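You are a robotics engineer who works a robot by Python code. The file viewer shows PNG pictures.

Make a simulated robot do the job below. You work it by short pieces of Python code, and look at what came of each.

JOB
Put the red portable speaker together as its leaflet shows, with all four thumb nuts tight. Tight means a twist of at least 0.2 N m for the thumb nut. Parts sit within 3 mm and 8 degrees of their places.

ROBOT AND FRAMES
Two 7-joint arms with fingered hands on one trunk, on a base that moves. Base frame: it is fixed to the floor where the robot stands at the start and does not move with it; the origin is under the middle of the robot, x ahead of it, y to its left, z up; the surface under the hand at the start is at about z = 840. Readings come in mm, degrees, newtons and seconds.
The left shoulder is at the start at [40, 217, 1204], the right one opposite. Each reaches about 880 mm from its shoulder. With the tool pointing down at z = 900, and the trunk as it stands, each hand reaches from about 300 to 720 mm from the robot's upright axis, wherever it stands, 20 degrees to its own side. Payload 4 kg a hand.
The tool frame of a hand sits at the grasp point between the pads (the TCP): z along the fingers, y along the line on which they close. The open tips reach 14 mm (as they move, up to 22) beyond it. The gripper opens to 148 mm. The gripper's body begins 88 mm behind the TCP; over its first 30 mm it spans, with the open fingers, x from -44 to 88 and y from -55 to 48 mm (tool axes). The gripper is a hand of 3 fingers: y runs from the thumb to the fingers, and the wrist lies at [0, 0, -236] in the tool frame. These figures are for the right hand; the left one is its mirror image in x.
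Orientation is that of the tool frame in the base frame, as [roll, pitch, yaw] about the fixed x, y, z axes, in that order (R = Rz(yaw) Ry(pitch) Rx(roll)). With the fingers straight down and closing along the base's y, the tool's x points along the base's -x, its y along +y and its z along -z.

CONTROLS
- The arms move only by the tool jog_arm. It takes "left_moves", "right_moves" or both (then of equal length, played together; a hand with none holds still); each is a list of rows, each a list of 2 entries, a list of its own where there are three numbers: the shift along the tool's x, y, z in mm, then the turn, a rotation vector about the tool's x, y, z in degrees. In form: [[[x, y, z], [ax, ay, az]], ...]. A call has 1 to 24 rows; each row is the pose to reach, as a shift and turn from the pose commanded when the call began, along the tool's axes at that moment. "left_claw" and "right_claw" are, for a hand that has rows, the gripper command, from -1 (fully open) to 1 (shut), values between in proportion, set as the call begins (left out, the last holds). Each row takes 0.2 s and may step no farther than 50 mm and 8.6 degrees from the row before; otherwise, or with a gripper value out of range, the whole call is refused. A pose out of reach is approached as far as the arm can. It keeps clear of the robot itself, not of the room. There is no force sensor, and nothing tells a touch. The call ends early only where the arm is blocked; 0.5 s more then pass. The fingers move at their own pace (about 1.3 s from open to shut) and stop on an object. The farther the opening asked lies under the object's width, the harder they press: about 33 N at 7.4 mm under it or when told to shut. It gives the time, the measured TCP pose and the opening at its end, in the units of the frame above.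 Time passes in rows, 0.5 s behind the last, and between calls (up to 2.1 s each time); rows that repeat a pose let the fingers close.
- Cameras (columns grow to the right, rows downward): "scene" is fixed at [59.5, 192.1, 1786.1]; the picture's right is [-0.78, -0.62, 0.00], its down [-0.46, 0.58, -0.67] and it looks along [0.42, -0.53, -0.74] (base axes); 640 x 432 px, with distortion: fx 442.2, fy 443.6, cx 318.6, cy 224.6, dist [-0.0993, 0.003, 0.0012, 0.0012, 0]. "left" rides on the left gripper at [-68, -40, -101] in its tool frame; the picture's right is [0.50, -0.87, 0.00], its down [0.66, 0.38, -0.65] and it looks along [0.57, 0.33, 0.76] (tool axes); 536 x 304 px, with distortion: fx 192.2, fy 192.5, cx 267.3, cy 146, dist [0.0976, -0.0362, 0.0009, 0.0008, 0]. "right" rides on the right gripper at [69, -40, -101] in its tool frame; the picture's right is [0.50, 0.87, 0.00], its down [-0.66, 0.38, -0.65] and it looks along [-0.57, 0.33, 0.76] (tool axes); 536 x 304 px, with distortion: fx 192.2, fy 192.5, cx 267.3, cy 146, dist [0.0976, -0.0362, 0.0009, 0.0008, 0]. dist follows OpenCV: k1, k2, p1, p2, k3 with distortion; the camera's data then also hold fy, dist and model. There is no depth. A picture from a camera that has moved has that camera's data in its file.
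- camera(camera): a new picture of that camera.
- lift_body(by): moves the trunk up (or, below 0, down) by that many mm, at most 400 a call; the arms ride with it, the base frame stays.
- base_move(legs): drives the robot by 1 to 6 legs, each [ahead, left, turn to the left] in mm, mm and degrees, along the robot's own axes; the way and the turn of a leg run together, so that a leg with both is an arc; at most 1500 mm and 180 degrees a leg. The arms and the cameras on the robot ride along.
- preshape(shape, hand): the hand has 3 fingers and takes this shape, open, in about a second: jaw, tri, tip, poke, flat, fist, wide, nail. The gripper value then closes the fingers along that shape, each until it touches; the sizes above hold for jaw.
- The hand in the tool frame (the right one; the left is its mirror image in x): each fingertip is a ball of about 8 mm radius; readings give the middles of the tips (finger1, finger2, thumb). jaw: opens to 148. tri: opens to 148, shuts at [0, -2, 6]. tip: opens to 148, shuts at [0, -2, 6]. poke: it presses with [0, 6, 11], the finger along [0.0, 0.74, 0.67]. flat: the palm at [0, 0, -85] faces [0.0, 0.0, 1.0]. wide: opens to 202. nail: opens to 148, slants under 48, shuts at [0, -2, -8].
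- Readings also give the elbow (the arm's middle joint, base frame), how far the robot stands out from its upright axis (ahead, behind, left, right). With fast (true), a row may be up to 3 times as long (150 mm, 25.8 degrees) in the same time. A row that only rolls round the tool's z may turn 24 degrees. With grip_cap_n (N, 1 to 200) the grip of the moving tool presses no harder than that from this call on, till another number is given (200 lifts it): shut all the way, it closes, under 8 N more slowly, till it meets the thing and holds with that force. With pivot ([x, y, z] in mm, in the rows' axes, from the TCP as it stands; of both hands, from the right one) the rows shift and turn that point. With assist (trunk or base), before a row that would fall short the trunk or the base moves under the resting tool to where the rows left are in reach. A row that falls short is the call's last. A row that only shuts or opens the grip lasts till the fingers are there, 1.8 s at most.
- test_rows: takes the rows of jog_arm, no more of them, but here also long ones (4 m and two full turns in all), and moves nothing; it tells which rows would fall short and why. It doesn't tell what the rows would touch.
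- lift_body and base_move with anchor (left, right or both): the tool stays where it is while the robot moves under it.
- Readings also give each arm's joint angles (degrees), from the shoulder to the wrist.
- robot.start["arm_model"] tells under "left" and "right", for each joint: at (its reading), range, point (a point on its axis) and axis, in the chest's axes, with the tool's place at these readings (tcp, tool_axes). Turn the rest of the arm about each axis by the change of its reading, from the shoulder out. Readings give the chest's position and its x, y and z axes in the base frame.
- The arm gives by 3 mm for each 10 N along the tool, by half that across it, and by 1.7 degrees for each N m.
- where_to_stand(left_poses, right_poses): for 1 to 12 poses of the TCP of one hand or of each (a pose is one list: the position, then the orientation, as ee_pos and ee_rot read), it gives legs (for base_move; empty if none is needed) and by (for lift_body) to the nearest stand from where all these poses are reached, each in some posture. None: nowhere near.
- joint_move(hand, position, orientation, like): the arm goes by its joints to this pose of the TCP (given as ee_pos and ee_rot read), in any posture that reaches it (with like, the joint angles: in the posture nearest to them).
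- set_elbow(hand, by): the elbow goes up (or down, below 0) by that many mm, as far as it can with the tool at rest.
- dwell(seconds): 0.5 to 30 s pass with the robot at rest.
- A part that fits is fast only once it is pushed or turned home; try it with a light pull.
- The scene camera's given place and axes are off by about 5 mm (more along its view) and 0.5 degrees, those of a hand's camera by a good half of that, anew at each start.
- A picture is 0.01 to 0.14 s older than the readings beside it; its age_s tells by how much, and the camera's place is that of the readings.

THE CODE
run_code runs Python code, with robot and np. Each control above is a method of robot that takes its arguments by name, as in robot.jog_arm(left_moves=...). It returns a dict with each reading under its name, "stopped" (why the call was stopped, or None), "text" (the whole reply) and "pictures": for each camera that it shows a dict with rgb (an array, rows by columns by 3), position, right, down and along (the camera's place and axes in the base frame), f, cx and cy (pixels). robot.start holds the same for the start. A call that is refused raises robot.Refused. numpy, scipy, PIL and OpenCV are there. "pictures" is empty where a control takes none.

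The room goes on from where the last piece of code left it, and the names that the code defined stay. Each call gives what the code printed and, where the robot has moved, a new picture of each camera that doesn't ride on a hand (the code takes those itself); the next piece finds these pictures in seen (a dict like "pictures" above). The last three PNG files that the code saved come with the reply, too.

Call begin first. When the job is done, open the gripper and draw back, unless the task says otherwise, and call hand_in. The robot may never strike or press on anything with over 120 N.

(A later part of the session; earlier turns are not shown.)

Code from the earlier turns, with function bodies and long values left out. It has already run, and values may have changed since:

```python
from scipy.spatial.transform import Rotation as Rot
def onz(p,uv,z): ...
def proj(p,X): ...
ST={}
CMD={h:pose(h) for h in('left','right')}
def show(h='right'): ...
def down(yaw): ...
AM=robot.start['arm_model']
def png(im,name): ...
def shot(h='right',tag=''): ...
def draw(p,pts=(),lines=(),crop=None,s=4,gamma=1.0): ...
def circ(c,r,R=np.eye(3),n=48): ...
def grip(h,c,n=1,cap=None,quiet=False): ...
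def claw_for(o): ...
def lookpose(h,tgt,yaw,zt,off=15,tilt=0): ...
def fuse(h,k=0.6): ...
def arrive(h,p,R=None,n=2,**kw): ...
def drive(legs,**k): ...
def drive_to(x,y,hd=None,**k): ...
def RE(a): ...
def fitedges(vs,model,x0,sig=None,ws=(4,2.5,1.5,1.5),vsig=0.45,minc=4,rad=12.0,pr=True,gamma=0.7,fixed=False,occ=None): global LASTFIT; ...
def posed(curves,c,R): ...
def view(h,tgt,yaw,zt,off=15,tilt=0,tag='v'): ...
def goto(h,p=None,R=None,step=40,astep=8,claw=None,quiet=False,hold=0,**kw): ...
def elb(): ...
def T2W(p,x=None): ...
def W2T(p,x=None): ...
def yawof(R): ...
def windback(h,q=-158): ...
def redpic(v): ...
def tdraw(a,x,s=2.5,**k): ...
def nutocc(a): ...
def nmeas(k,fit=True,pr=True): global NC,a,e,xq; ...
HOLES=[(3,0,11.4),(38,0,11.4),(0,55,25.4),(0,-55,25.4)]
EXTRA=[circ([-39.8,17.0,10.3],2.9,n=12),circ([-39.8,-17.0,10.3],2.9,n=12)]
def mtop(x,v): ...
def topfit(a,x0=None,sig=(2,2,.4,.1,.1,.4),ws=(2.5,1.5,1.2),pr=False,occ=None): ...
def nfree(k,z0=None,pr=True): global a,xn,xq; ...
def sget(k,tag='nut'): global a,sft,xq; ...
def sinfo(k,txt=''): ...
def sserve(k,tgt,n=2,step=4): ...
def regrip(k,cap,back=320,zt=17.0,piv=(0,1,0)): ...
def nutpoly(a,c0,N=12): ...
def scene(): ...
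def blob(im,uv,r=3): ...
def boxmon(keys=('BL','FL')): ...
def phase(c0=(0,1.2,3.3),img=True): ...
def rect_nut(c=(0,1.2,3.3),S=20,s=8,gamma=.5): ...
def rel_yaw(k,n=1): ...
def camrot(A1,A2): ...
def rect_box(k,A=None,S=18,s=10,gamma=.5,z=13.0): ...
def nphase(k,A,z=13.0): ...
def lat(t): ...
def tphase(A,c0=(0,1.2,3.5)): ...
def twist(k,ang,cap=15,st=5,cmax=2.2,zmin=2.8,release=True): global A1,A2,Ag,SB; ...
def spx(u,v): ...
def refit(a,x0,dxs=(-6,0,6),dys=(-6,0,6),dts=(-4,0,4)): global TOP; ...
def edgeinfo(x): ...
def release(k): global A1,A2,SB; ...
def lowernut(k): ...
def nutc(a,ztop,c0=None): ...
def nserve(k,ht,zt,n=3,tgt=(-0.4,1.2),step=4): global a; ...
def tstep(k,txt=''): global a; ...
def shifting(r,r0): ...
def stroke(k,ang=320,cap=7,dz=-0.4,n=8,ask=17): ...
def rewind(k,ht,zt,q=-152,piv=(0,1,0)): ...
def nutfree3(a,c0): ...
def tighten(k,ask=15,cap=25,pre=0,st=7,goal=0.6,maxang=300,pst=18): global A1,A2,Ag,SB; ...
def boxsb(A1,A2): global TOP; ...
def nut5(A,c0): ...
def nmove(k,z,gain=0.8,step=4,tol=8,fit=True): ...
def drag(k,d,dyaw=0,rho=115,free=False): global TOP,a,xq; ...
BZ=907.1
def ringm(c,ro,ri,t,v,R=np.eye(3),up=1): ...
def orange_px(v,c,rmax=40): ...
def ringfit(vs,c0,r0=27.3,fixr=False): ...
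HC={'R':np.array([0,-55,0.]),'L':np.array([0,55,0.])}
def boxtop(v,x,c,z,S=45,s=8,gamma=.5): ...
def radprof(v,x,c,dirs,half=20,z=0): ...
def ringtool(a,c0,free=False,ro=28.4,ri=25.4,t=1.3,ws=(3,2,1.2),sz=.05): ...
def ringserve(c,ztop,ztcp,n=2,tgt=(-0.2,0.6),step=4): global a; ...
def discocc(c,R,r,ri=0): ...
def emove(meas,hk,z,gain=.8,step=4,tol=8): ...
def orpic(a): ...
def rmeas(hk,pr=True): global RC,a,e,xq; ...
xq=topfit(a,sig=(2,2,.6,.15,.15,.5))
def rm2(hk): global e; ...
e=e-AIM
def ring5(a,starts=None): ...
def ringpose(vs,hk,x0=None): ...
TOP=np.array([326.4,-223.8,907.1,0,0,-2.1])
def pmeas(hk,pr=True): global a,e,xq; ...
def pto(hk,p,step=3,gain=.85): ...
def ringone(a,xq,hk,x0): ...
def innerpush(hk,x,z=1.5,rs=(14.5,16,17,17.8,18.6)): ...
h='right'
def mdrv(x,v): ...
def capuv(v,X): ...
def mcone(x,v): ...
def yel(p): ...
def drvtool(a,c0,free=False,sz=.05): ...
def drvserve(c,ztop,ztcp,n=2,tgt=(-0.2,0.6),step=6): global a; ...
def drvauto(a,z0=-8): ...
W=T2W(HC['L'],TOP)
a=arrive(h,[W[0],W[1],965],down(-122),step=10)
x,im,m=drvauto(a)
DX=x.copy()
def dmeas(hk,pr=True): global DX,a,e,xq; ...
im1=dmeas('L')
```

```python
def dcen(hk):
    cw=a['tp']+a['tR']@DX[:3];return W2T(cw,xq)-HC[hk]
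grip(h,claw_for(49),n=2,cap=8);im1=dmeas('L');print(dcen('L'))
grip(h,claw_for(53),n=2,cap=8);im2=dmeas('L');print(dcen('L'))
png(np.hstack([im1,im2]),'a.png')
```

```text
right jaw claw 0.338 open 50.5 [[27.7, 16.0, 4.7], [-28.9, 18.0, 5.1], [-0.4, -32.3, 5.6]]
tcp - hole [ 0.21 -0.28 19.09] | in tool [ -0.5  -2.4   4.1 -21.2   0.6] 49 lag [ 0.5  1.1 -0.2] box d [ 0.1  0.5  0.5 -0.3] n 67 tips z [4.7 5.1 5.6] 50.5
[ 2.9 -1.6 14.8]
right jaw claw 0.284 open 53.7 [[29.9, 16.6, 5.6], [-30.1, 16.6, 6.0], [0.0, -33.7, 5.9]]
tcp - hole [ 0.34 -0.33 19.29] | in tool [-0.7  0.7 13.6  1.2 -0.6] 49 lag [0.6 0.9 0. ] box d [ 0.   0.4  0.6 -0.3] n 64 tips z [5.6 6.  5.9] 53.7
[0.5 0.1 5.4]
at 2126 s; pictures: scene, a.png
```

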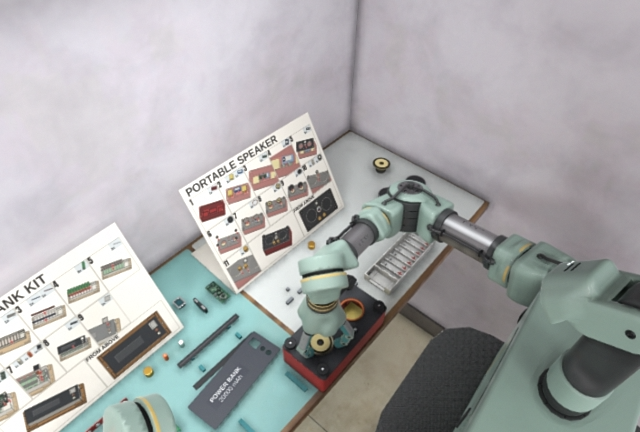

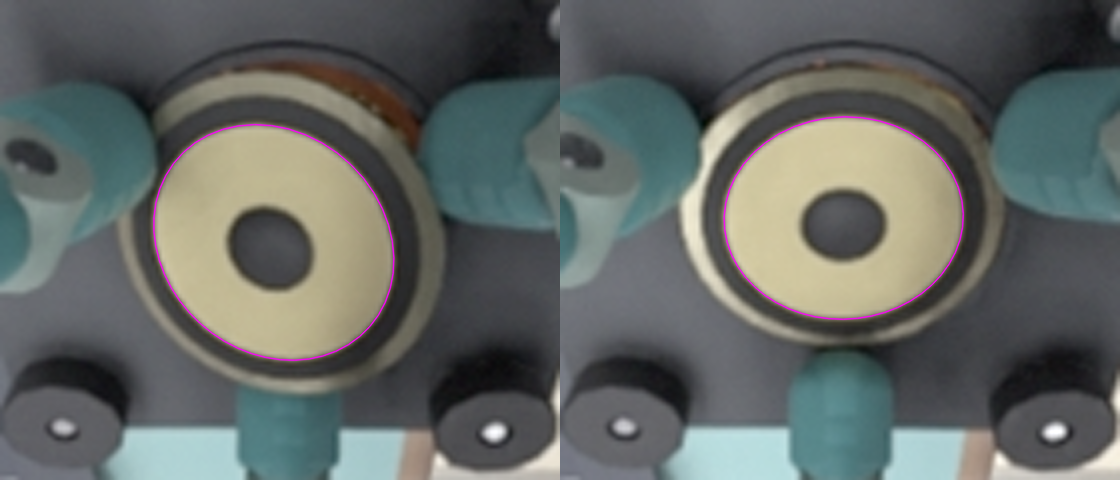

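```python
emove(dmeas,'L',29)
grip(h,claw_for(33),n=2,cap=8)
for z in (24,21,19,17):
    goto(h,np.r_[CMD[h][0][:2],BZ+z],step=2,quiet=True,tol=20);a=shot(h);print(z,'tcp',(a['tp']-[0,0,BZ]).round(1),'lag',(a['tp']-CMD[h][0]).round(1),a['tips'].tolist())
png(draw(a,crop=(168,45,368,205),s=4,gamma=.7),'a.png')
```

```text
tcp - hole [-0.34  0.02 29.42] | in tool [-0.8 -0.  24.   1.2 -0.5] 49 lag [0.9 1.6 0.4] box d [ 0.8  1.   0.2 -0.2] n 63 tips z [5.6 6.  5.9] 54.0
right jaw claw 0.554 open 32.3 [[19.0, 11.0, 5.1], [-18.9, 11.0, 5.3], [0.4, -23.2, 5.5]]
24 tcp [ 327.4 -169.7   23.4] lag [-1.1  0.2 -0.6] [[20.9, 12.1, 5.7], [-21.0, 11.7, 6.6], [0.3, -24.0, 6.2]]
21 tcp [ 328.8 -168.7   20.5] lag [ 0.2  1.2 -0.5] [[20.9, 12.1, 5.7], [-21.0, 11.7, 6.6], [0.3, -24.0, 6.2]]
19 tcp [ 328.7 -167.7   20.6] lag [0.1 2.2 1.6] [[20.9, 12.1, 5.7], [-21.0, 11.7, 6.6], [0.3, -24.0, 6.2]]
17 tcp [ 328.2 -168.6   20.2] lag [-0.4  1.3  3.2] [[20.9, 12.1, 5.7], [-21.0, 11.7, 6.6], [0.3, -24.0, 6.2]]
at 2131 s; pictures: scene, a.png
```

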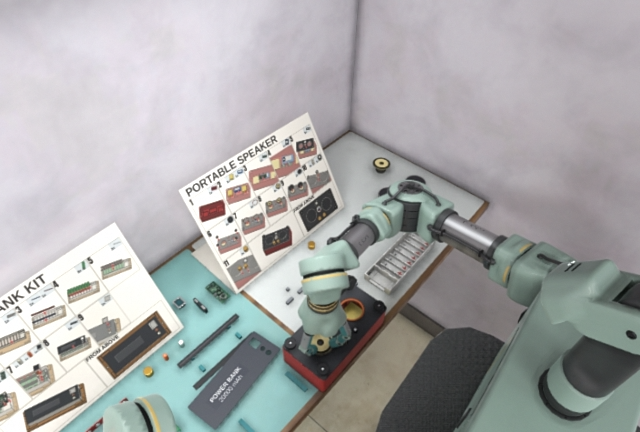

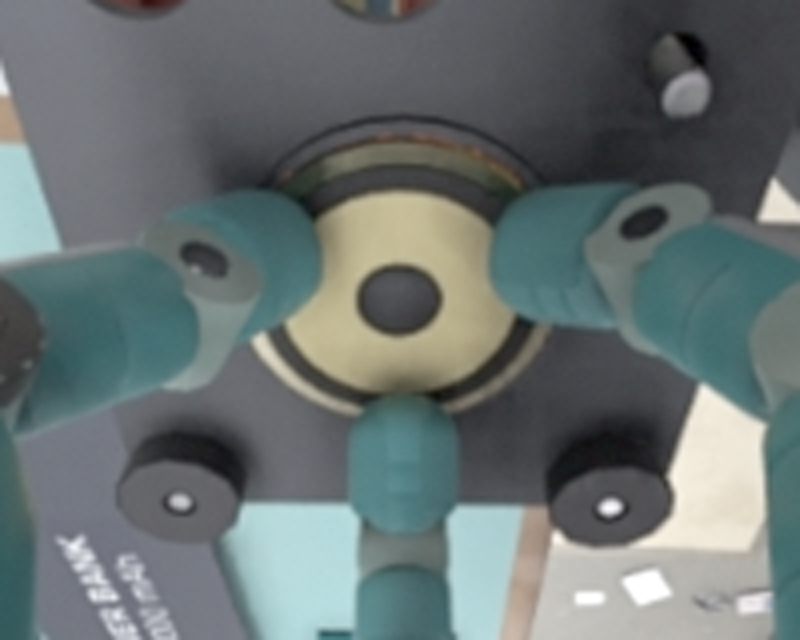

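```python
goto(h,CMD[h][0]+[0,0,14],step=5,quiet=True);grip(h,claw_for(90),cap=8)
goto(h,CMD[h][0]+[0,0,10],quiet=True);DX[2]=35;dmeas('L');print(dcen('L'))
goto(h,[360,-420,1000],down(-150),quiet=True);print(elb(),ST['right_joint angles'])
drive_to(-52,-266,28);show(h);print(elb());show('left')
```

```text
right jaw claw -0.216 open 89.4 [[45.7, 25.9, 6.3], [-46.0, 27.2, 6.2], [0.2, -52.9, 6.0]]
tcp - hole [ 0.05 -0.58 40.99] | in tool [-0.9  0.8 35.3  1.3 -0.6] 49 lag [ 0.1  0.5 -0. ] box d [-0.5  0.5  0.3 -0.3] n 76 tips z [5.3 6.2 6. ] 89.5
[0.4 0.1 5.7]
244 [85.8, 53.4, -73.2, 114.8, -133.0, 128.9, 75.1]
base [-47.8, -265.1, 27.9] stands [498.0, 276.0, 616.0, 564.0] None []
t=2138.4 right pos [ 466.6 -295.  1002.6] rot [-179.9    0.  -121.9] open 89.5 q [  86.   53.  -74.  115. -133.  129.   75.] elb [ 427. -567. 1174.] stopped None
334
t=2138.4 left pos [ 131.2  227.2 1029.3] rot [179.8  -0.1 -34.1] open 147.9 q [ 128.   66. -122.  120. -108.  104.   44.] elb [-144.  294. 1278.] stopped None
at 2138 s; pictures: scene
```

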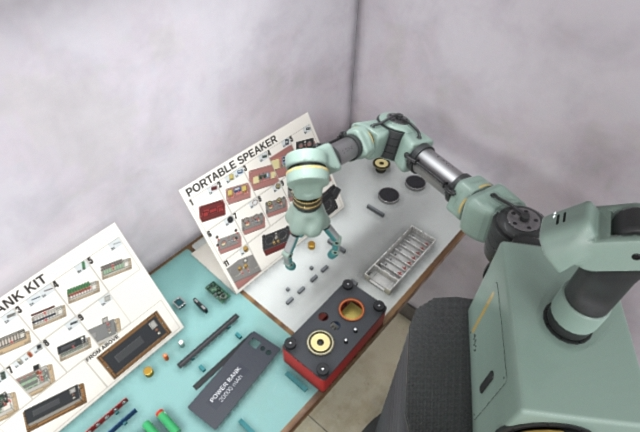

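```python
for p,yw in (([450,-520,1000],-150),([470,-680,990],-190),([520,-750,970],-210),([560,-785,935],-210)):
    goto(h,p,down(yw),quiet=True);print(p,elb(),np.array(ST['right_joint angles']).round(0))
    if elb()<95: break
a=fuse(h,.8);png(draw(a,s=2,gamma=.8),'a.png')
```

```text
[450, -520, 1000] 145 [  79.   90.  -68.  122. -127.  122.   78.]
[470, -680, 990] 105 [  76.  104.  -72.  103. -124.  115.   90.]
[520, -750, 970] 116 [  74.   99.  -73.   81. -124.  111.   94.]
[560, -785, 935] 142 [  72.   91.  -75.   62. -121.  106.   85.]
at 2145 s; pictures: scene, a.png
```

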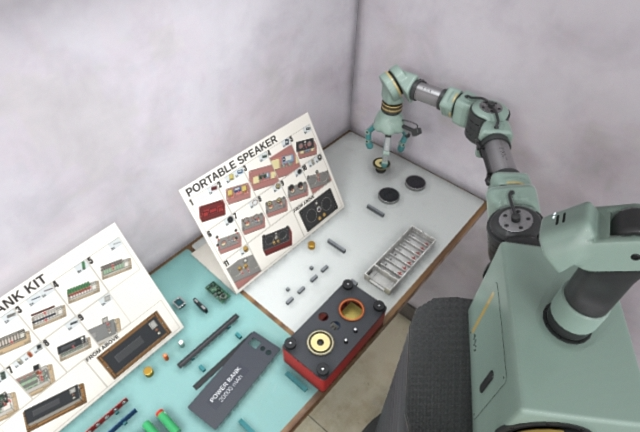

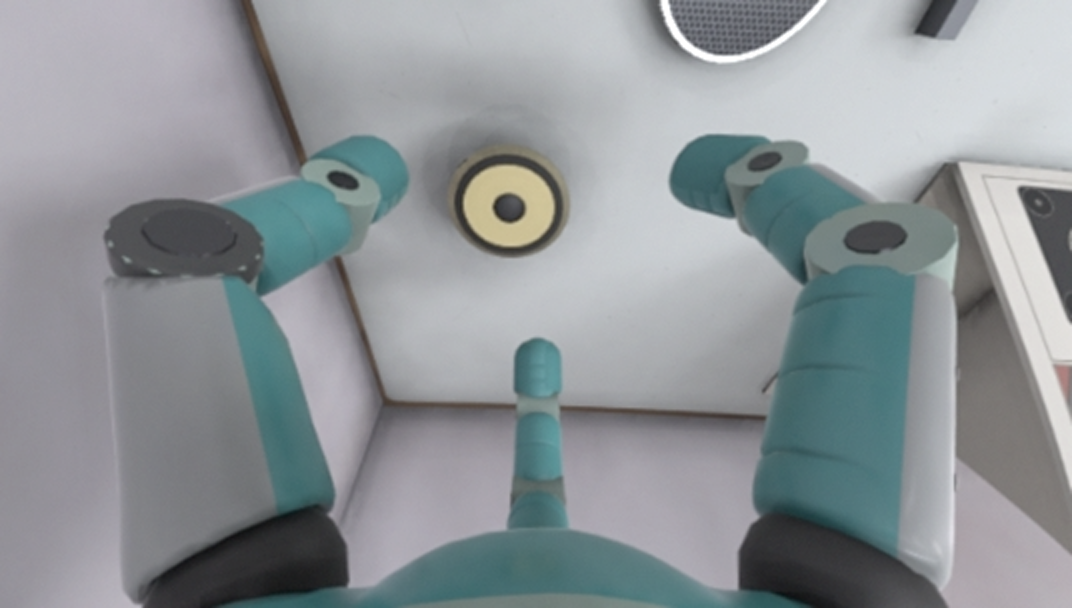

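```python
x,im,m=drvauto(a,62);D2=a['tp']+a['tR']@x[:3];print(x,m,D2)
D2=onz(a,proj(a,D2),870.3);print(D2)
D2=np.ravel(D2)
a=arrive(h,[D2[0],D2[1],900],down(-210),step=12);x,im,m=drvauto(a,30);D2=a['tp']+a['tR']@x[:3];print(x,m,D2,elb())
grip(h,claw_for(76),cap=8)
x,im1=drvserve(D2,D2[2],888)
x,im2=drvserve(D2,D2[2],864.5)
print(drvtool(a,x,free=True)[0],elb())
png(np.hstack([im1,im2]),'a.png')
```

```text
[-17.3  -4.9  60.1   0.7   0.3] 49 [ 570.3 -798.3  871.8]
[ 571.1 -798.4  870.3]
arrive right [ 571.  -799.1  900.6] err [-0.1 -0.7  0.6] [ 0.1  0.  -0.1] q [  69.   87.  -76.   53. -117.  100.   83.]
[ 0.7  0.4 30.3  0.6  0.5] 49 [ 570.6 -798.3  870.3] 157
right jaw claw -0.027 open 76.1 [[39.5, 23.6, 6.3], [-39.8, 23.0, 7.0], [0.0, -46.2, 5.5]]
driver in tool [-0.3  0.  17.6] n 49 tcp [ 571.2 -798.5  887.9] lag [ 0.8 -0.8  0.6] tips [[39.5, 23.6, 6.3], [-39.8, 23.0, 7.0], [0.0, -46.2, 5.5]]
driver in tool [ 1.2  0.4 -6.1] n 49 tcp [ 572.  -799.4  864.1] lag [ 1.8 -2.  -0.1] tips [[39.5, 23.6, 6.3], [-39.8, 23.0, 7.0], [0.0, -46.2, 5.5]]
[ 1.   0.6 -5.6  0.4  0.4] 160
at 2151 s; pictures: scene, a.png
```

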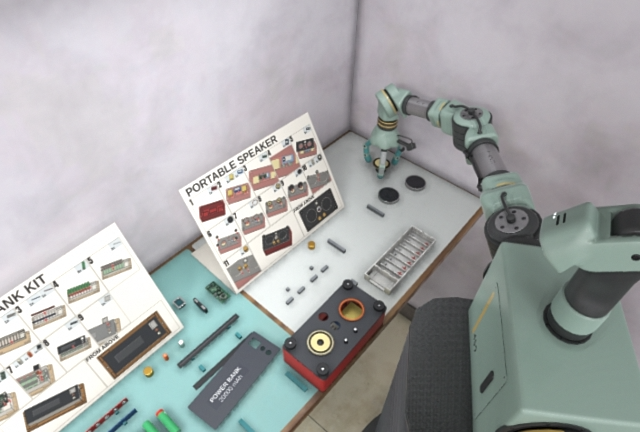

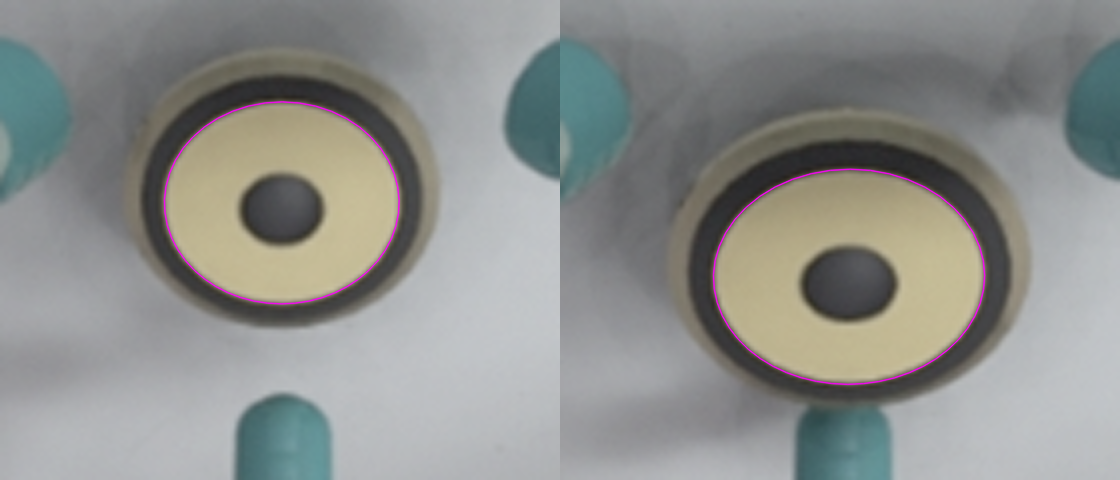

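```python
x,im=drvserve(D2,D2[2],864.0,n=1)
grip(h,claw_for(56),cap=8)
grip(h,claw_for(46),n=2,cap=8)
a=shot(h);x,im1,m=drvauto(a,-6);print(x,m)
grip(h,claw_for(37),n=2,cap=8)
a=shot(h);x,im1,m=drvauto(a,-9);print(x,m)
goto(h,CMD[h][0]+[0,0,16],step=4,quiet=True,hold=2)
a=shot(h);x,im2,m=drvauto(a,-9);print(x,m,a['opening'],a['tips'].tolist())
png(np.hstack([im1,im2]),'a.png')
```

```text
driver in tool [-1.4  1.4 -4.9] n 49 tcp [ 569.3 -798.5  865.4] lag [ 0.2 -1.6  1.3] tips [[39.5, 23.6, 6.3], [-39.8, 23.0, 7.0], [0.0, -46.2, 5.5]]
right jaw claw 0.243 open 54.0 [[30.2, 16.9, 5.9], [-30.1, 17.7, 5.7], [0.4, -34.1, 6.4]]
right jaw claw 0.378 open 39.8 [[24.1, 13.1, 5.1], [-22.0, 12.8, 5.5], [0.3, -26.5, 4.8]]
[  1.1   2.  -12.    5.    0.3] 49
right jaw claw 0.5 open 37.3 [[22.3, 12.5, 4.9], [-21.1, 12.1, 5.1], [0.0, -24.2, 5.2]]
[  1.    2.4 -13.6   6.6   0.3] 49
[  0.8   2.4 -13.    6.4   0.7] 49 36.0 [[22.3, 13.3, 4.6], [-22.2, 12.3, 4.7], [0.0, -24.2, 5.2]]
at 2158 s; pictures: scene, a.png
```

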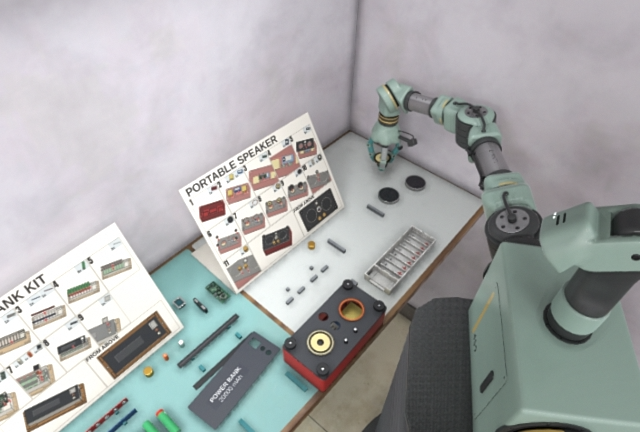

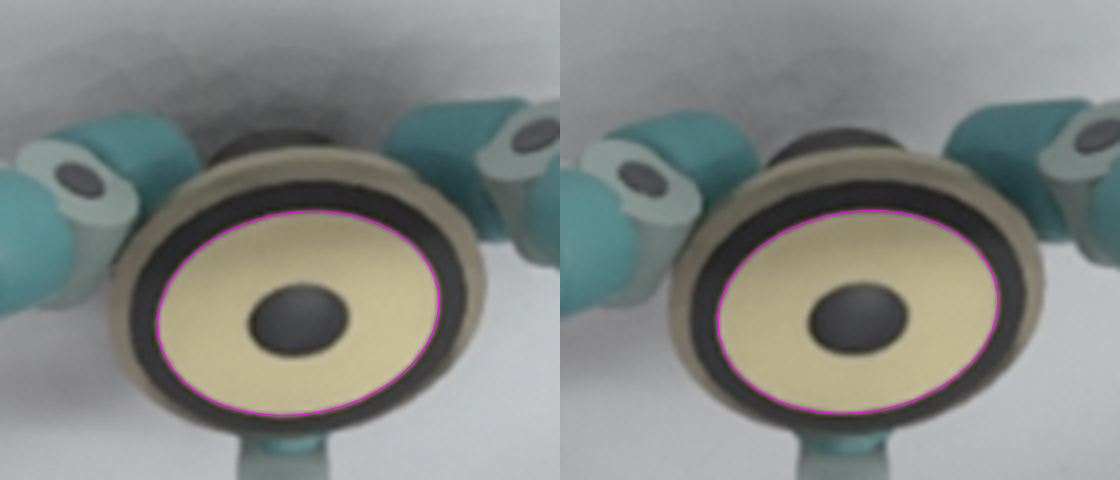

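```python
goto(h,[565,-790,935],step=15,quiet=True)
for p,yw in (([520,-750,975],-210),([480,-660,990],-195),([470,-520,1000],-170),([466,-320,1000],-150)):
    goto(h,p,down(yw),step=30,quiet=True);print(p,elb(),np.array(ST['right_joint angles']).round(0))
x,im,m=drvauto(shot(h),-12);print(x,m,ST['right_opening'])
drive([[0,0,-18]]);drive_to(-68,-200);show(h);print(elb())
x,im,m=drvauto(shot(h),-12);print(x,m,ST['right_opening'])
```

```text
[520, -750, 975] 119 [  71.   99.  -69.   81. -125.  113.   93.]
[480, -660, 990] 113 [  71.  102.  -66.  103. -124.  116.   98.]
[470, -520, 1000] 157 [  70.   87.  -57.  117. -131.  128.   93.]
[466, -320, 1000] 316 [  80.   56.  -65.  116. -140.  138.   95.]
[  0.9   2.7 -12.6   5.8   0.7] 49 36.7
base [-51.2, -265.4, 10.1] stands [491.0, 276.0, 616.0, 578.0] None []
base [-65.1, -200.0, 9.7] stands [492.0, 276.0, 615.0, 579.0] None []
t=2169.8 right pos [ 407.8 -416.6  999.6] rot [-179.7    0.1 -168.2] open 36.7 q [  80.   56.  -65.  116. -140.  138.   95.] elb [ 284. -654. 1149.] stopped None
239
[  0.9   2.7 -12.5   5.7   0.6] 49 36.7
at 2170 s; pictures: scene
```

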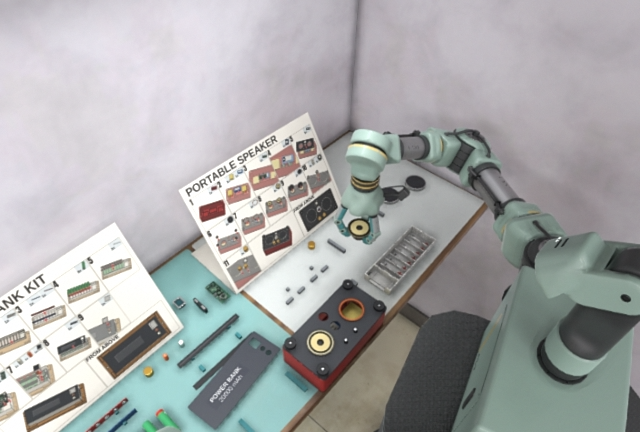

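```python
print(AM['right']['range'])
W=T2W(HC['R'],TOP);print(W)
goto(h,[W[0],W[1],995],down(-182),step=30,quiet=True);show(h)
a=arrive(h,[W[0],W[1],968],down(-182),step=10)
DX,im,m=drvauto(a,-12)
HOLES=[(3,0,11.4),(38,0,11.4),(0,-55,25.4)]
EXTRA0=list(EXTRA);EXTRA=EXTRA0+[circ([0.3,55.1,5.5],21.16,n=30)]
cw=a['tp']+a['tR']@(DX[:3]+[0,0,2]);Rd=a['tR']@Rot.from_rotvec(np.radians([DX[3],DX[4],0])).as_matrix()
o1=discocc(cw,Rd,32);o2=discocc(cw+Rd[:,2]*28,Rd,19)
xq=topfit(a,sig=(4,4,.6,.15,.15,1),ws=(5,3,2,1.2),occ=lambda v,X,x:o1(v,X,x)|o2(v,X,x),pr=True);print(xq-TOP)
png(tdraw(a,xq,s=2),'a.png')
```

```text
[[-66.0, 170.0], [-23.0, 147.0], [-147.0, 147.0], [2.0, 144.0], [-164.0, 164.0], [-164.0, 164.0], [-172.0, 172.0]]
[ 324.4 -278.8  907.1]
t=2171.6 right pos [ 324.2 -279.3  995.2] rot [-179.9   -0.1  177.8] open 36.7 q [  82.   36.  -67.  129. -137.  139.  142.] elb [ 348. -541. 1141.] stopped None
arrive right [ 323.9 -279.9  966.9] err [-0.5 -1.2 -1.1] [ 0.2 -0.2  0.4] q [  78.   36.  -68.  130. -140.  136.  142.]
fit [ 326.49 -223.2   906.79   -0.07   -0.04   -2.26] sd [0.08 0.06 0.18 0.11 0.13 0.06] n 75 med px 0.18
[ 0.1  0.6 -0.3 -0.1 -0.  -0.2]
at 2175 s; pictures: scene, a.png
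```

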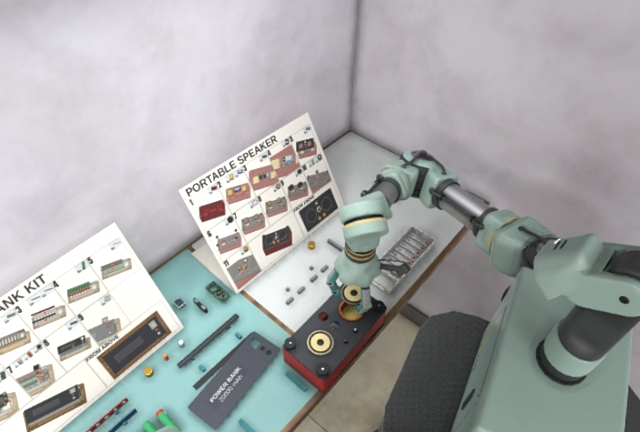

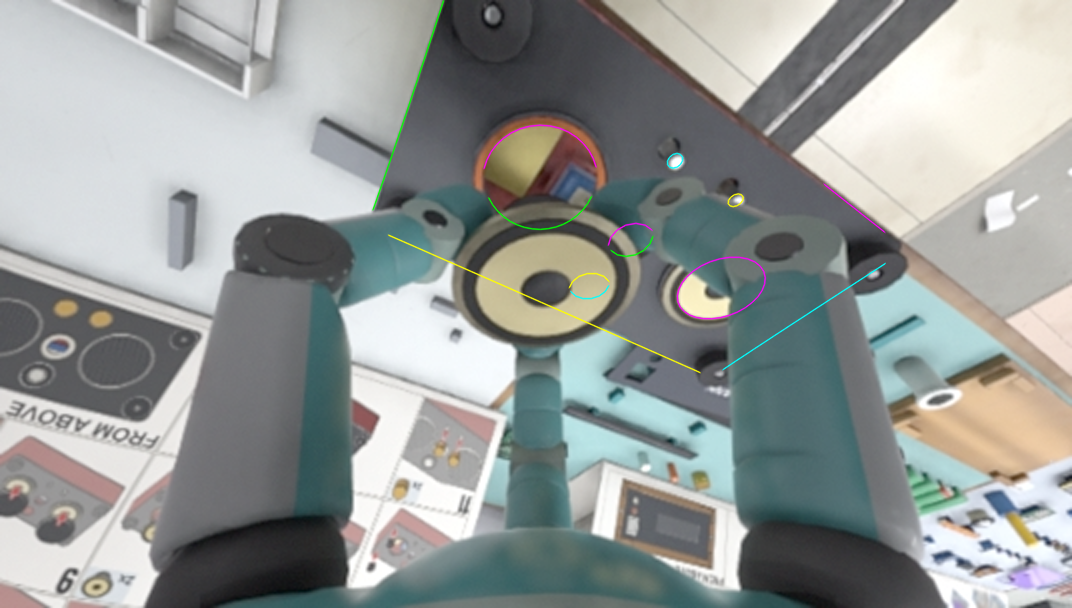

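```python
dmeas('R')
emove(dmeas,'R',42,step=8);emove(dmeas,'R',30);emove(dmeas,'R',22);im=emove(dmeas,'R',19.8)
if np.abs(e[:2]).max()>0.7 or e[2]>20.5: emove(dmeas,'R',19.5)
png(tdraw(a,xq,s=2),'a.png')
```

```text
tcp - hole [-0.02 -1.29 59.77] | in tool [  0.9   2.7 -12.4   5.6   0.6] 49 lag [-0.5 -1.2 -1.1] box d [ 0.1  0.6 -0.3 -0.2] n 75 tips z [5.3 6.  5.3] 36.7
tcp - hole [ 0.45 -0.24 41.87] | in tool [  0.9   2.7 -12.4   5.6   0.6] 49 lag [ 1.  -0.2 -1.3] box d [ 1.1  1.6 -0.4 -0.2] n 69 tips z [5.3 6.  5.3] 36.7
tcp - hole [ 0.19 -0.33 29.63] | in tool [  0.9   2.7 -12.4   5.7   0.6] 49 lag [-0.  -1.  -1.6] box d [-0.1  1.1 -1.  -0.2] n 68 tips z [5.3 6.  5.3] 36.7
tcp - hole [-0.08  0.07 23.9 ] | in tool [  0.9   2.7 -12.4   5.7   0.6] 49 lag [ 0.4 -1.6  0.3] box d [ 0.3  0.4  0.8 -0.1] n 72 tips z [5.3 6.  5.3] 36.7
tcp - hole [ 0.22  0.67 19.45] | in tool [  0.9   2.7 -12.4   5.6   0.6] 49 lag [ 0.1 -0.5 -0.1] box d [-0.1  0.9  0.6 -0.1] n 74 tips z [5.3 6.  5.3] 36.7
at 2178 s; pictures: scene, a.png
```

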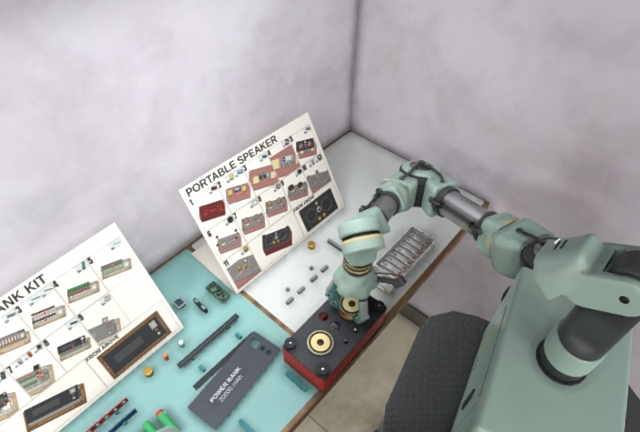

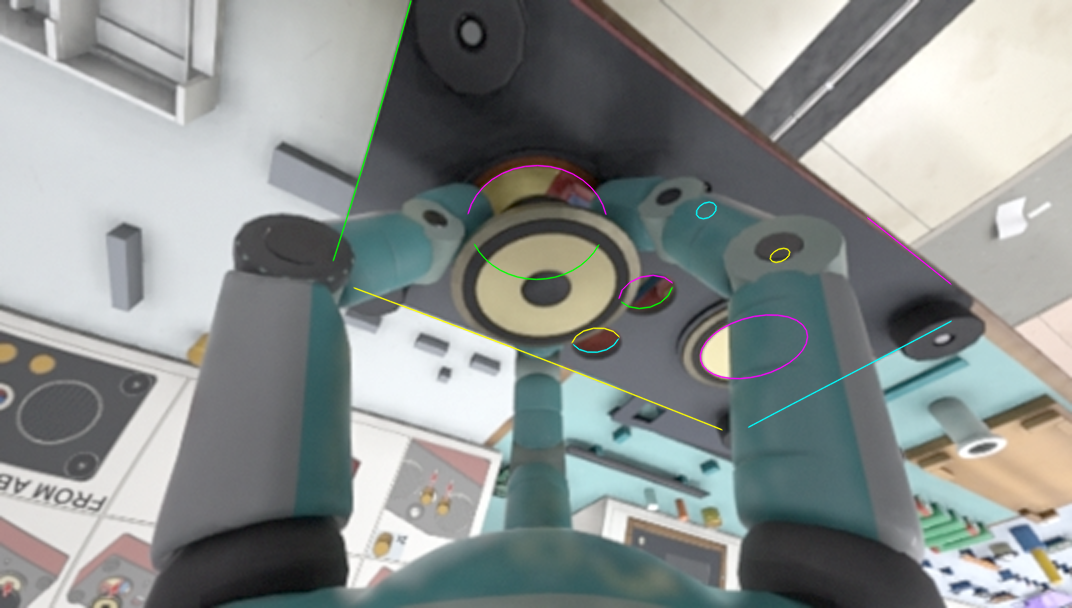

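```python
grip(h,claw_for(41),n=2,cap=8);im0=dmeas('R');print(dcen('R'))
grip(h,claw_for(45),n=2,cap=8);im1=dmeas('R');d=dcen('R');print(d)
if np.abs(d[:2]).max()>1.0:
    e[:2]=d[:2];emove(dmeas,'R',19.3);print(dcen('R'))
png(np.hstack([im0,im1]),'a.png')
```

```text
right jaw claw 0.446 open 40.9 [[24.6, 13.9, 6.3], [-24.8, 14.5, 6.0], [-0.7, -28.2, 6.3]]
tcp - hole [ 0.36  0.82 19.51] | in tool [ 0.3  2.8 -8.4 -0.6  1. ] 49 lag [ 0.1 -0.4 -0. ] box d [-0.2  0.8  0.7 -0.2] n 80 tips z [6.3 6.  6.3] 40.9
[-0.3  2.9 27.3]
right jaw claw 0.392 open 43.3 [[21.4, 11.9, 3.3], [-21.7, 12.5, 4.1], [0.4, -26.3, 3.8]]
tcp - hole [ 0.56  1.63 18.35] | in tool [-12.3   1.1  16.5 -24.7 -15.7] 20 lag [ 0.7  0.1 -1.2] box d [-0.   0.6 -0.8 -0.1] n 83 tips z [3.3 4.1 3.8] 43.3
[12.7  2.3  2.8]
tcp - hole [-8.5  -0.84 20.51] | in tool [ -6.4  -1.2   6.4 -13.9 -15.2] 47 lag [ 1.8 -1.   0. ] box d [ 0.2  0.1 -0.4 -0.2] n 90 tips z [6.2 7.1 5.7] 45.4
[-2.4 -2.6 14.6]
at 2182 s; pictures: scene, a.png
```

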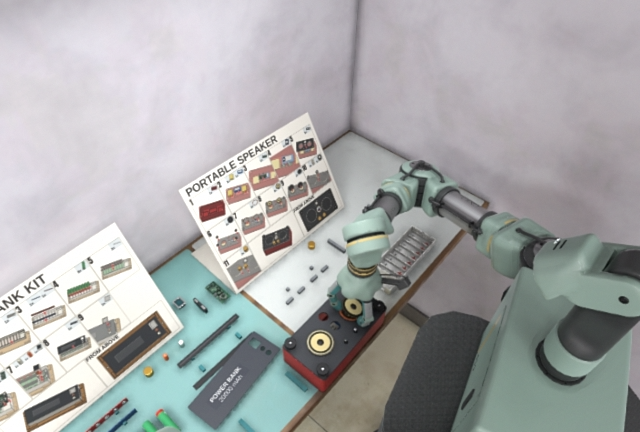

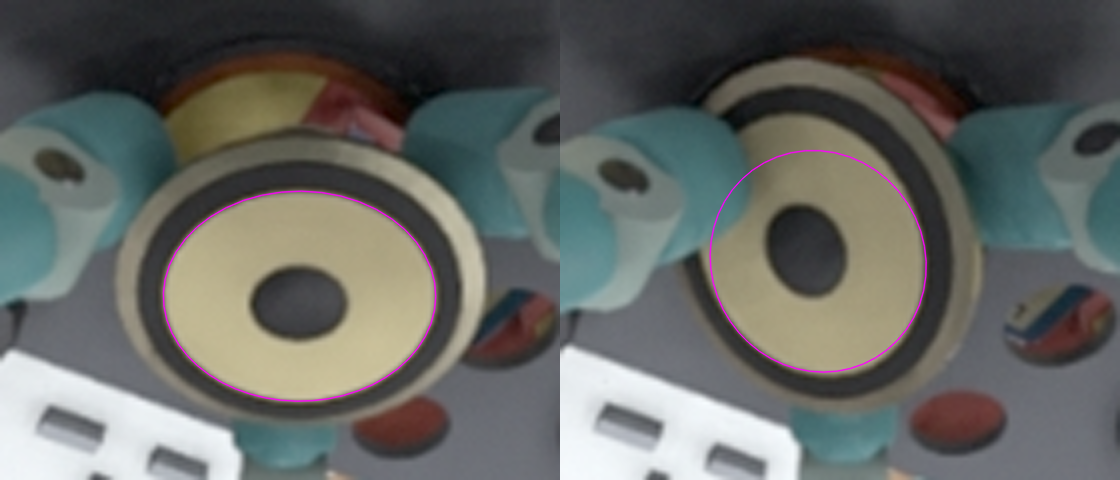

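```python
im=dmeas('R');print(dcen('R'),a['tips'].tolist())
png(draw(a,crop=(168,45,368,205),s=5,gamma=.6),'a.png')
```

```text
tcp - hole [-8.51 -0.84 20.51] | in tool [ -6.4  -1.2   6.3 -13.9 -15.1] 47 lag [ 1.8 -1.   0. ] box d [ 0.2  0.1 -0.4 -0.2] n 92 tips z [6.2 7.1 5.7] 45.4
[-2.4 -2.6 14.6] [[27.0, 15.9, 6.2], [-31.0, 18.6, 7.1], [0.0, -31.2, 5.7]]
at 2182 s; pictures: a.png
```

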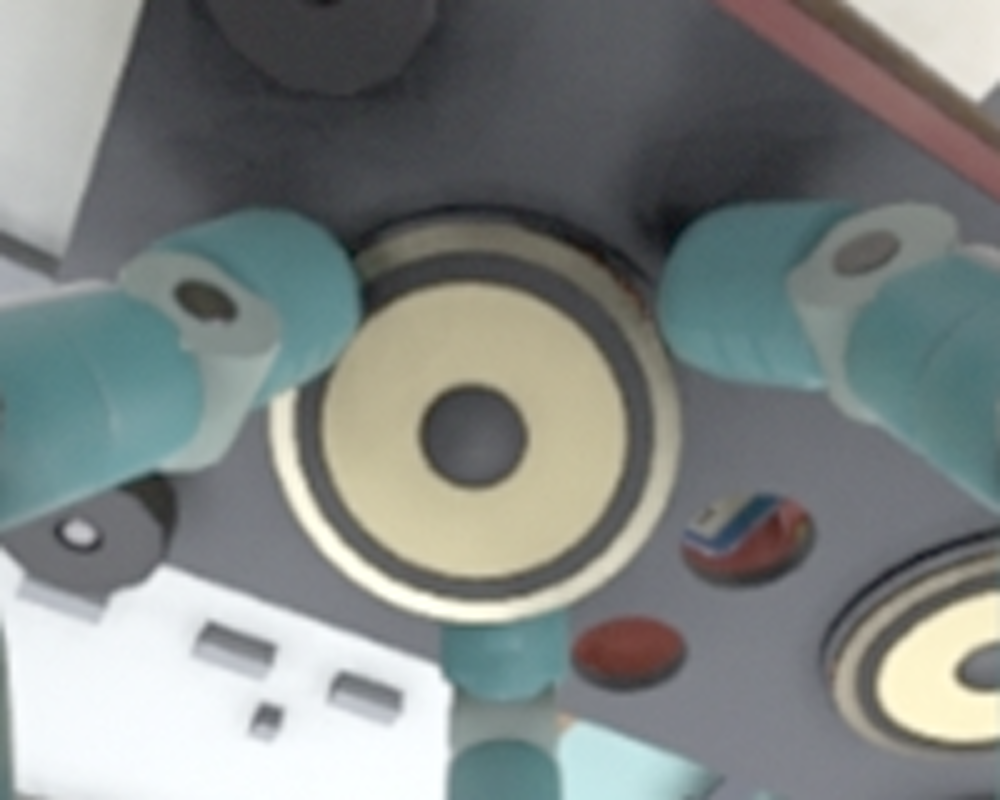

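```python
grip(h,claw_for(58),n=2,cap=8);im0=dmeas('R');print(dcen('R'))
grip(h,claw_for(72),n=2,cap=8);im1=dmeas('R');print(dcen('R'))
im2=emove(dmeas,'R',22,gain=1);print(dcen('R'))
png(np.hstack([im0,im2]),'a.png')
```

```text
right jaw claw 0.216 open 58.2 [[31.6, 19.0, 5.8], [-32.5, 19.3, 4.4], [-1.3, -37.1, 6.1]]
tcp - hole [-9.18 -1.34 20.18] | in tool [ -6.8  -0.8   5.6 -13.5 -16.6] 49 lag [ 1.2 -1.3 -0.3] box d [ 0.3  0.2 -0.3 -0.2] n 86 tips z [5.8 4.4 6.1] 58.2
[-2.6 -2.7 15. ]
right jaw claw 0.027 open 71.9 [[38.1, 20.6, 5.5], [-39.0, 22.0, 6.4], [-0.2, -43.8, 5.8]]
tcp - hole [-9.32 -1.52 20.28] | in tool [-8.9  1.7 15.7  0.6  0.8] 49 lag [ 1.3 -0.7 -0.2] box d [ 0.5  0.9 -0.2 -0.3] n 99 tips z [5.5 6.4 5.8] 71.9
[-0.6 -0.2  4.8]
tcp - hole [ 0.58  0.62 22.16] | in tool [ 0.9 -0.  17.5  0.6  0.7] 49 lag [ 0.6 -0.1 -0. ] box d [-0.7  1.1 -0.3 -0.2] n 73 tips z [5.9 6.4 5.8] 71.7
[-0.5 -0.   5. ]
at 2185 s; pictures: scene, a.png
```

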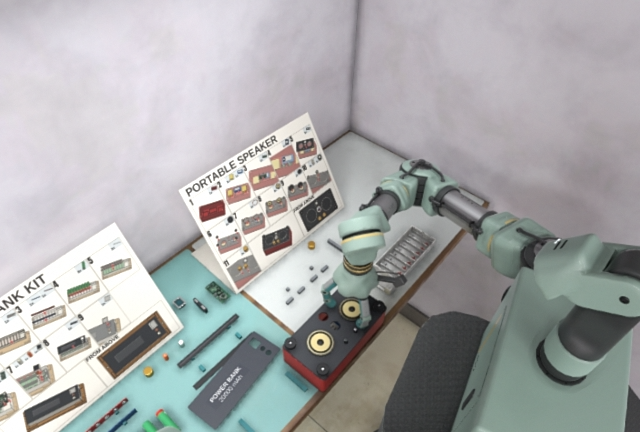

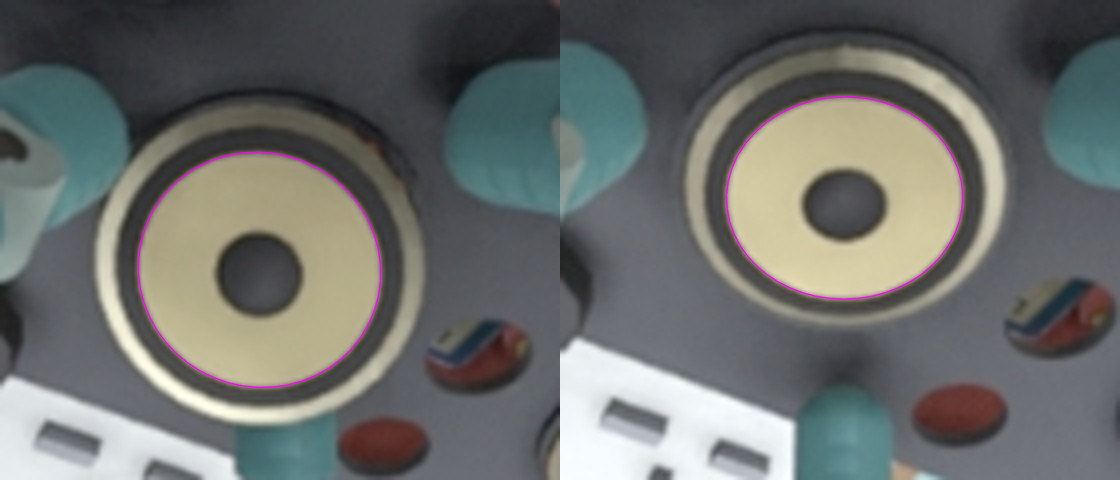

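```python
emove(dmeas,'R',29)
grip(h,claw_for(33),n=2,cap=8)
for z in (24,21,19,17):
    goto(h,np.r_[CMD[h][0][:2],BZ+z],step=2,quiet=True,tol=20);a=shot(h);print(z,'tcp',(a['tp']-[0,0,BZ]).round(1),'lag',(a['tp']-CMD[h][0]).round(1),a['tips'].tolist())
goto(h,CMD[h][0]+[0,0,14],step=5,quiet=True);grip(h,claw_for(100),cap=8)
goto(h,CMD[h][0]+[0,0,10],quiet=True);DX[2]=35;dmeas('R');print(dcen('R'))
png(draw(a,crop=(168,25,448,205),s=4,gamma=.6),'a.png')
```

```text
tcp - hole [-1.23  0.19 28.84] | in tool [-0.8  0.3 23.7  0.6  0.9] 49 lag [-0.  -0.8 -0.2] box d [ 0.   0.2  0.  -0.3] n 76 tips z [5.9 6.4 5.8] 71.7
right jaw claw 0.554 open 30.1 [[18.8, 11.3, 4.8], [-19.3, 11.5, 5.2], [-0.3, -23.2, 6.2]]
24 tcp [ 323.2 -278.7   24.5] lag [ 0.5 -0.6  0.5] [[21.3, 11.5, 6.8], [-20.7, 12.5, 5.7], [0.4, -24.5, 6.3]]
21 tcp [ 322.7 -278.9   20.9] lag [-0.  -0.8 -0.1] [[21.3, 11.5, 6.8], [-20.7, 12.5, 5.7], [0.4, -24.5, 6.3]]
19 tcp [ 323.  -278.7   18.7] lag [ 0.3 -0.6 -0.3] [[21.3, 11.5, 6.8], [-20.7, 12.5, 5.7], [0.6, -24.6, 5.3]]
17 tcp [ 322.9 -278.6   18.5] lag [ 0.2 -0.5  1.5] [[21.3, 11.5, 6.8], [-20.7, 12.5, 5.7], [0.6, -24.6, 5.3]]
right jaw claw -0.351 open 98.0 [[49.6, 29.1, 6.3], [-48.6, 28.2, 6.4], [0.3, -58.1, 6.0]]
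tcp - hole [-0.96  0.53 40.27] | in tool [-0.6 -0.  35.6  0.7  0.8] 49 lag [-0.   0.5 -0.7] box d [-0.4  1.2 -0.5 -0.2] n 105 tips z [6.3 6.1 6. ] 98.0
[-0.5 -0.   5.2]
at 2193 s; pictures: scene, a.png
```

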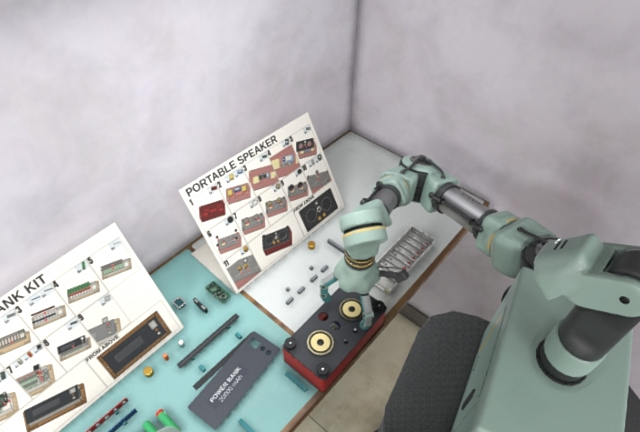

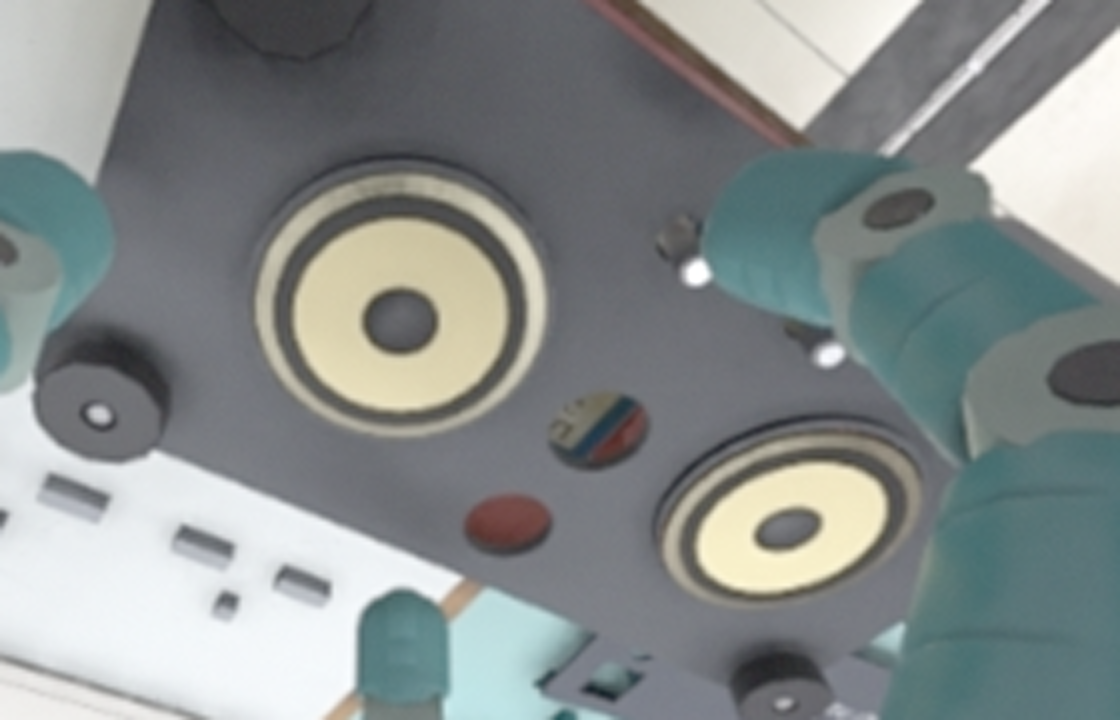

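```python
grip(h,-1,n=3,cap=8)
C0=T2W([0,0,0],TOP)
V=[]
for yw,off,z in ((-212,0,975),(-122,-20,975),(-32,30,965),(58,-20,975)):
    goto(h,np.r_[CMD[h][0][:2],985],quiet=True)
    p,R=lookpose(h,C0,yw,985,off);
    if yw==-212: continue
    goto(h,p,R,quiet=True);V.append(view(h,C0,yw,z,off,tag='drvs'))
HOLES=[(3,0,11.4),(38,0,11.4)];EXTRA=list(EXTRA0)
def m2(x,v):
    C=[circ(np.r_[HC[k][:2]+x[6+5*i:8+5*i],x[8+5*i]],21.16,Rot.from_rotvec(np.radians([x[9+5*i],x[10+5*i],0])).as_matrix()) for i,k in enumerate('LR')]
    return mtop(x[:6],v)+posed(C,x[:3],RE(x[3:6]))
x,vv=fitedges(V,m2,[*TOP,0,0,5.3,0,0,0,0,5.3,0,0],sig=(2,2,.5,.1,.1,.4,*(1,1,2,3,3)*2),ws=(3,2,1.2))
ims=[draw(v,lines=m2(x,v)[-2:],s=1.5,gamma=.6) for v in vv]
png(np.vstack(ims),'a.png')
```

```text
right jaw claw -1 open 148.1 [[71.6, 41.1, 5.8], [-71.5, 40.9, 6.6], [-0.2, -82.2, 5.0]]
1282 [ 322. -320. 1076.] [  87.   32.  -79.  126. -130.  124.   93.]
1283 [ 371. -225. 1066.] [  95.   28.  -91.  130. -120.  108.   19.]
1284 [ 328. -128. 1076.] [ 105.   25. -100.  122. -110.   96.  -73.]
fit [ 326.73 -223.04  907.05   -0.25    0.08   -2.42    0.12   -0.37    5.92    0.57   -1.9    -0.59   -0.38    4.83    0.04   -0.49] sd [0.26 0.27 0.24 0.04 0.07 0.04 0.07 0.09 0.13 0.3  0.4  0.07 0.08 0.13 0.31 0.41] n 617 med px 0.12
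at 2207 s; pictures: scene, a.png
```

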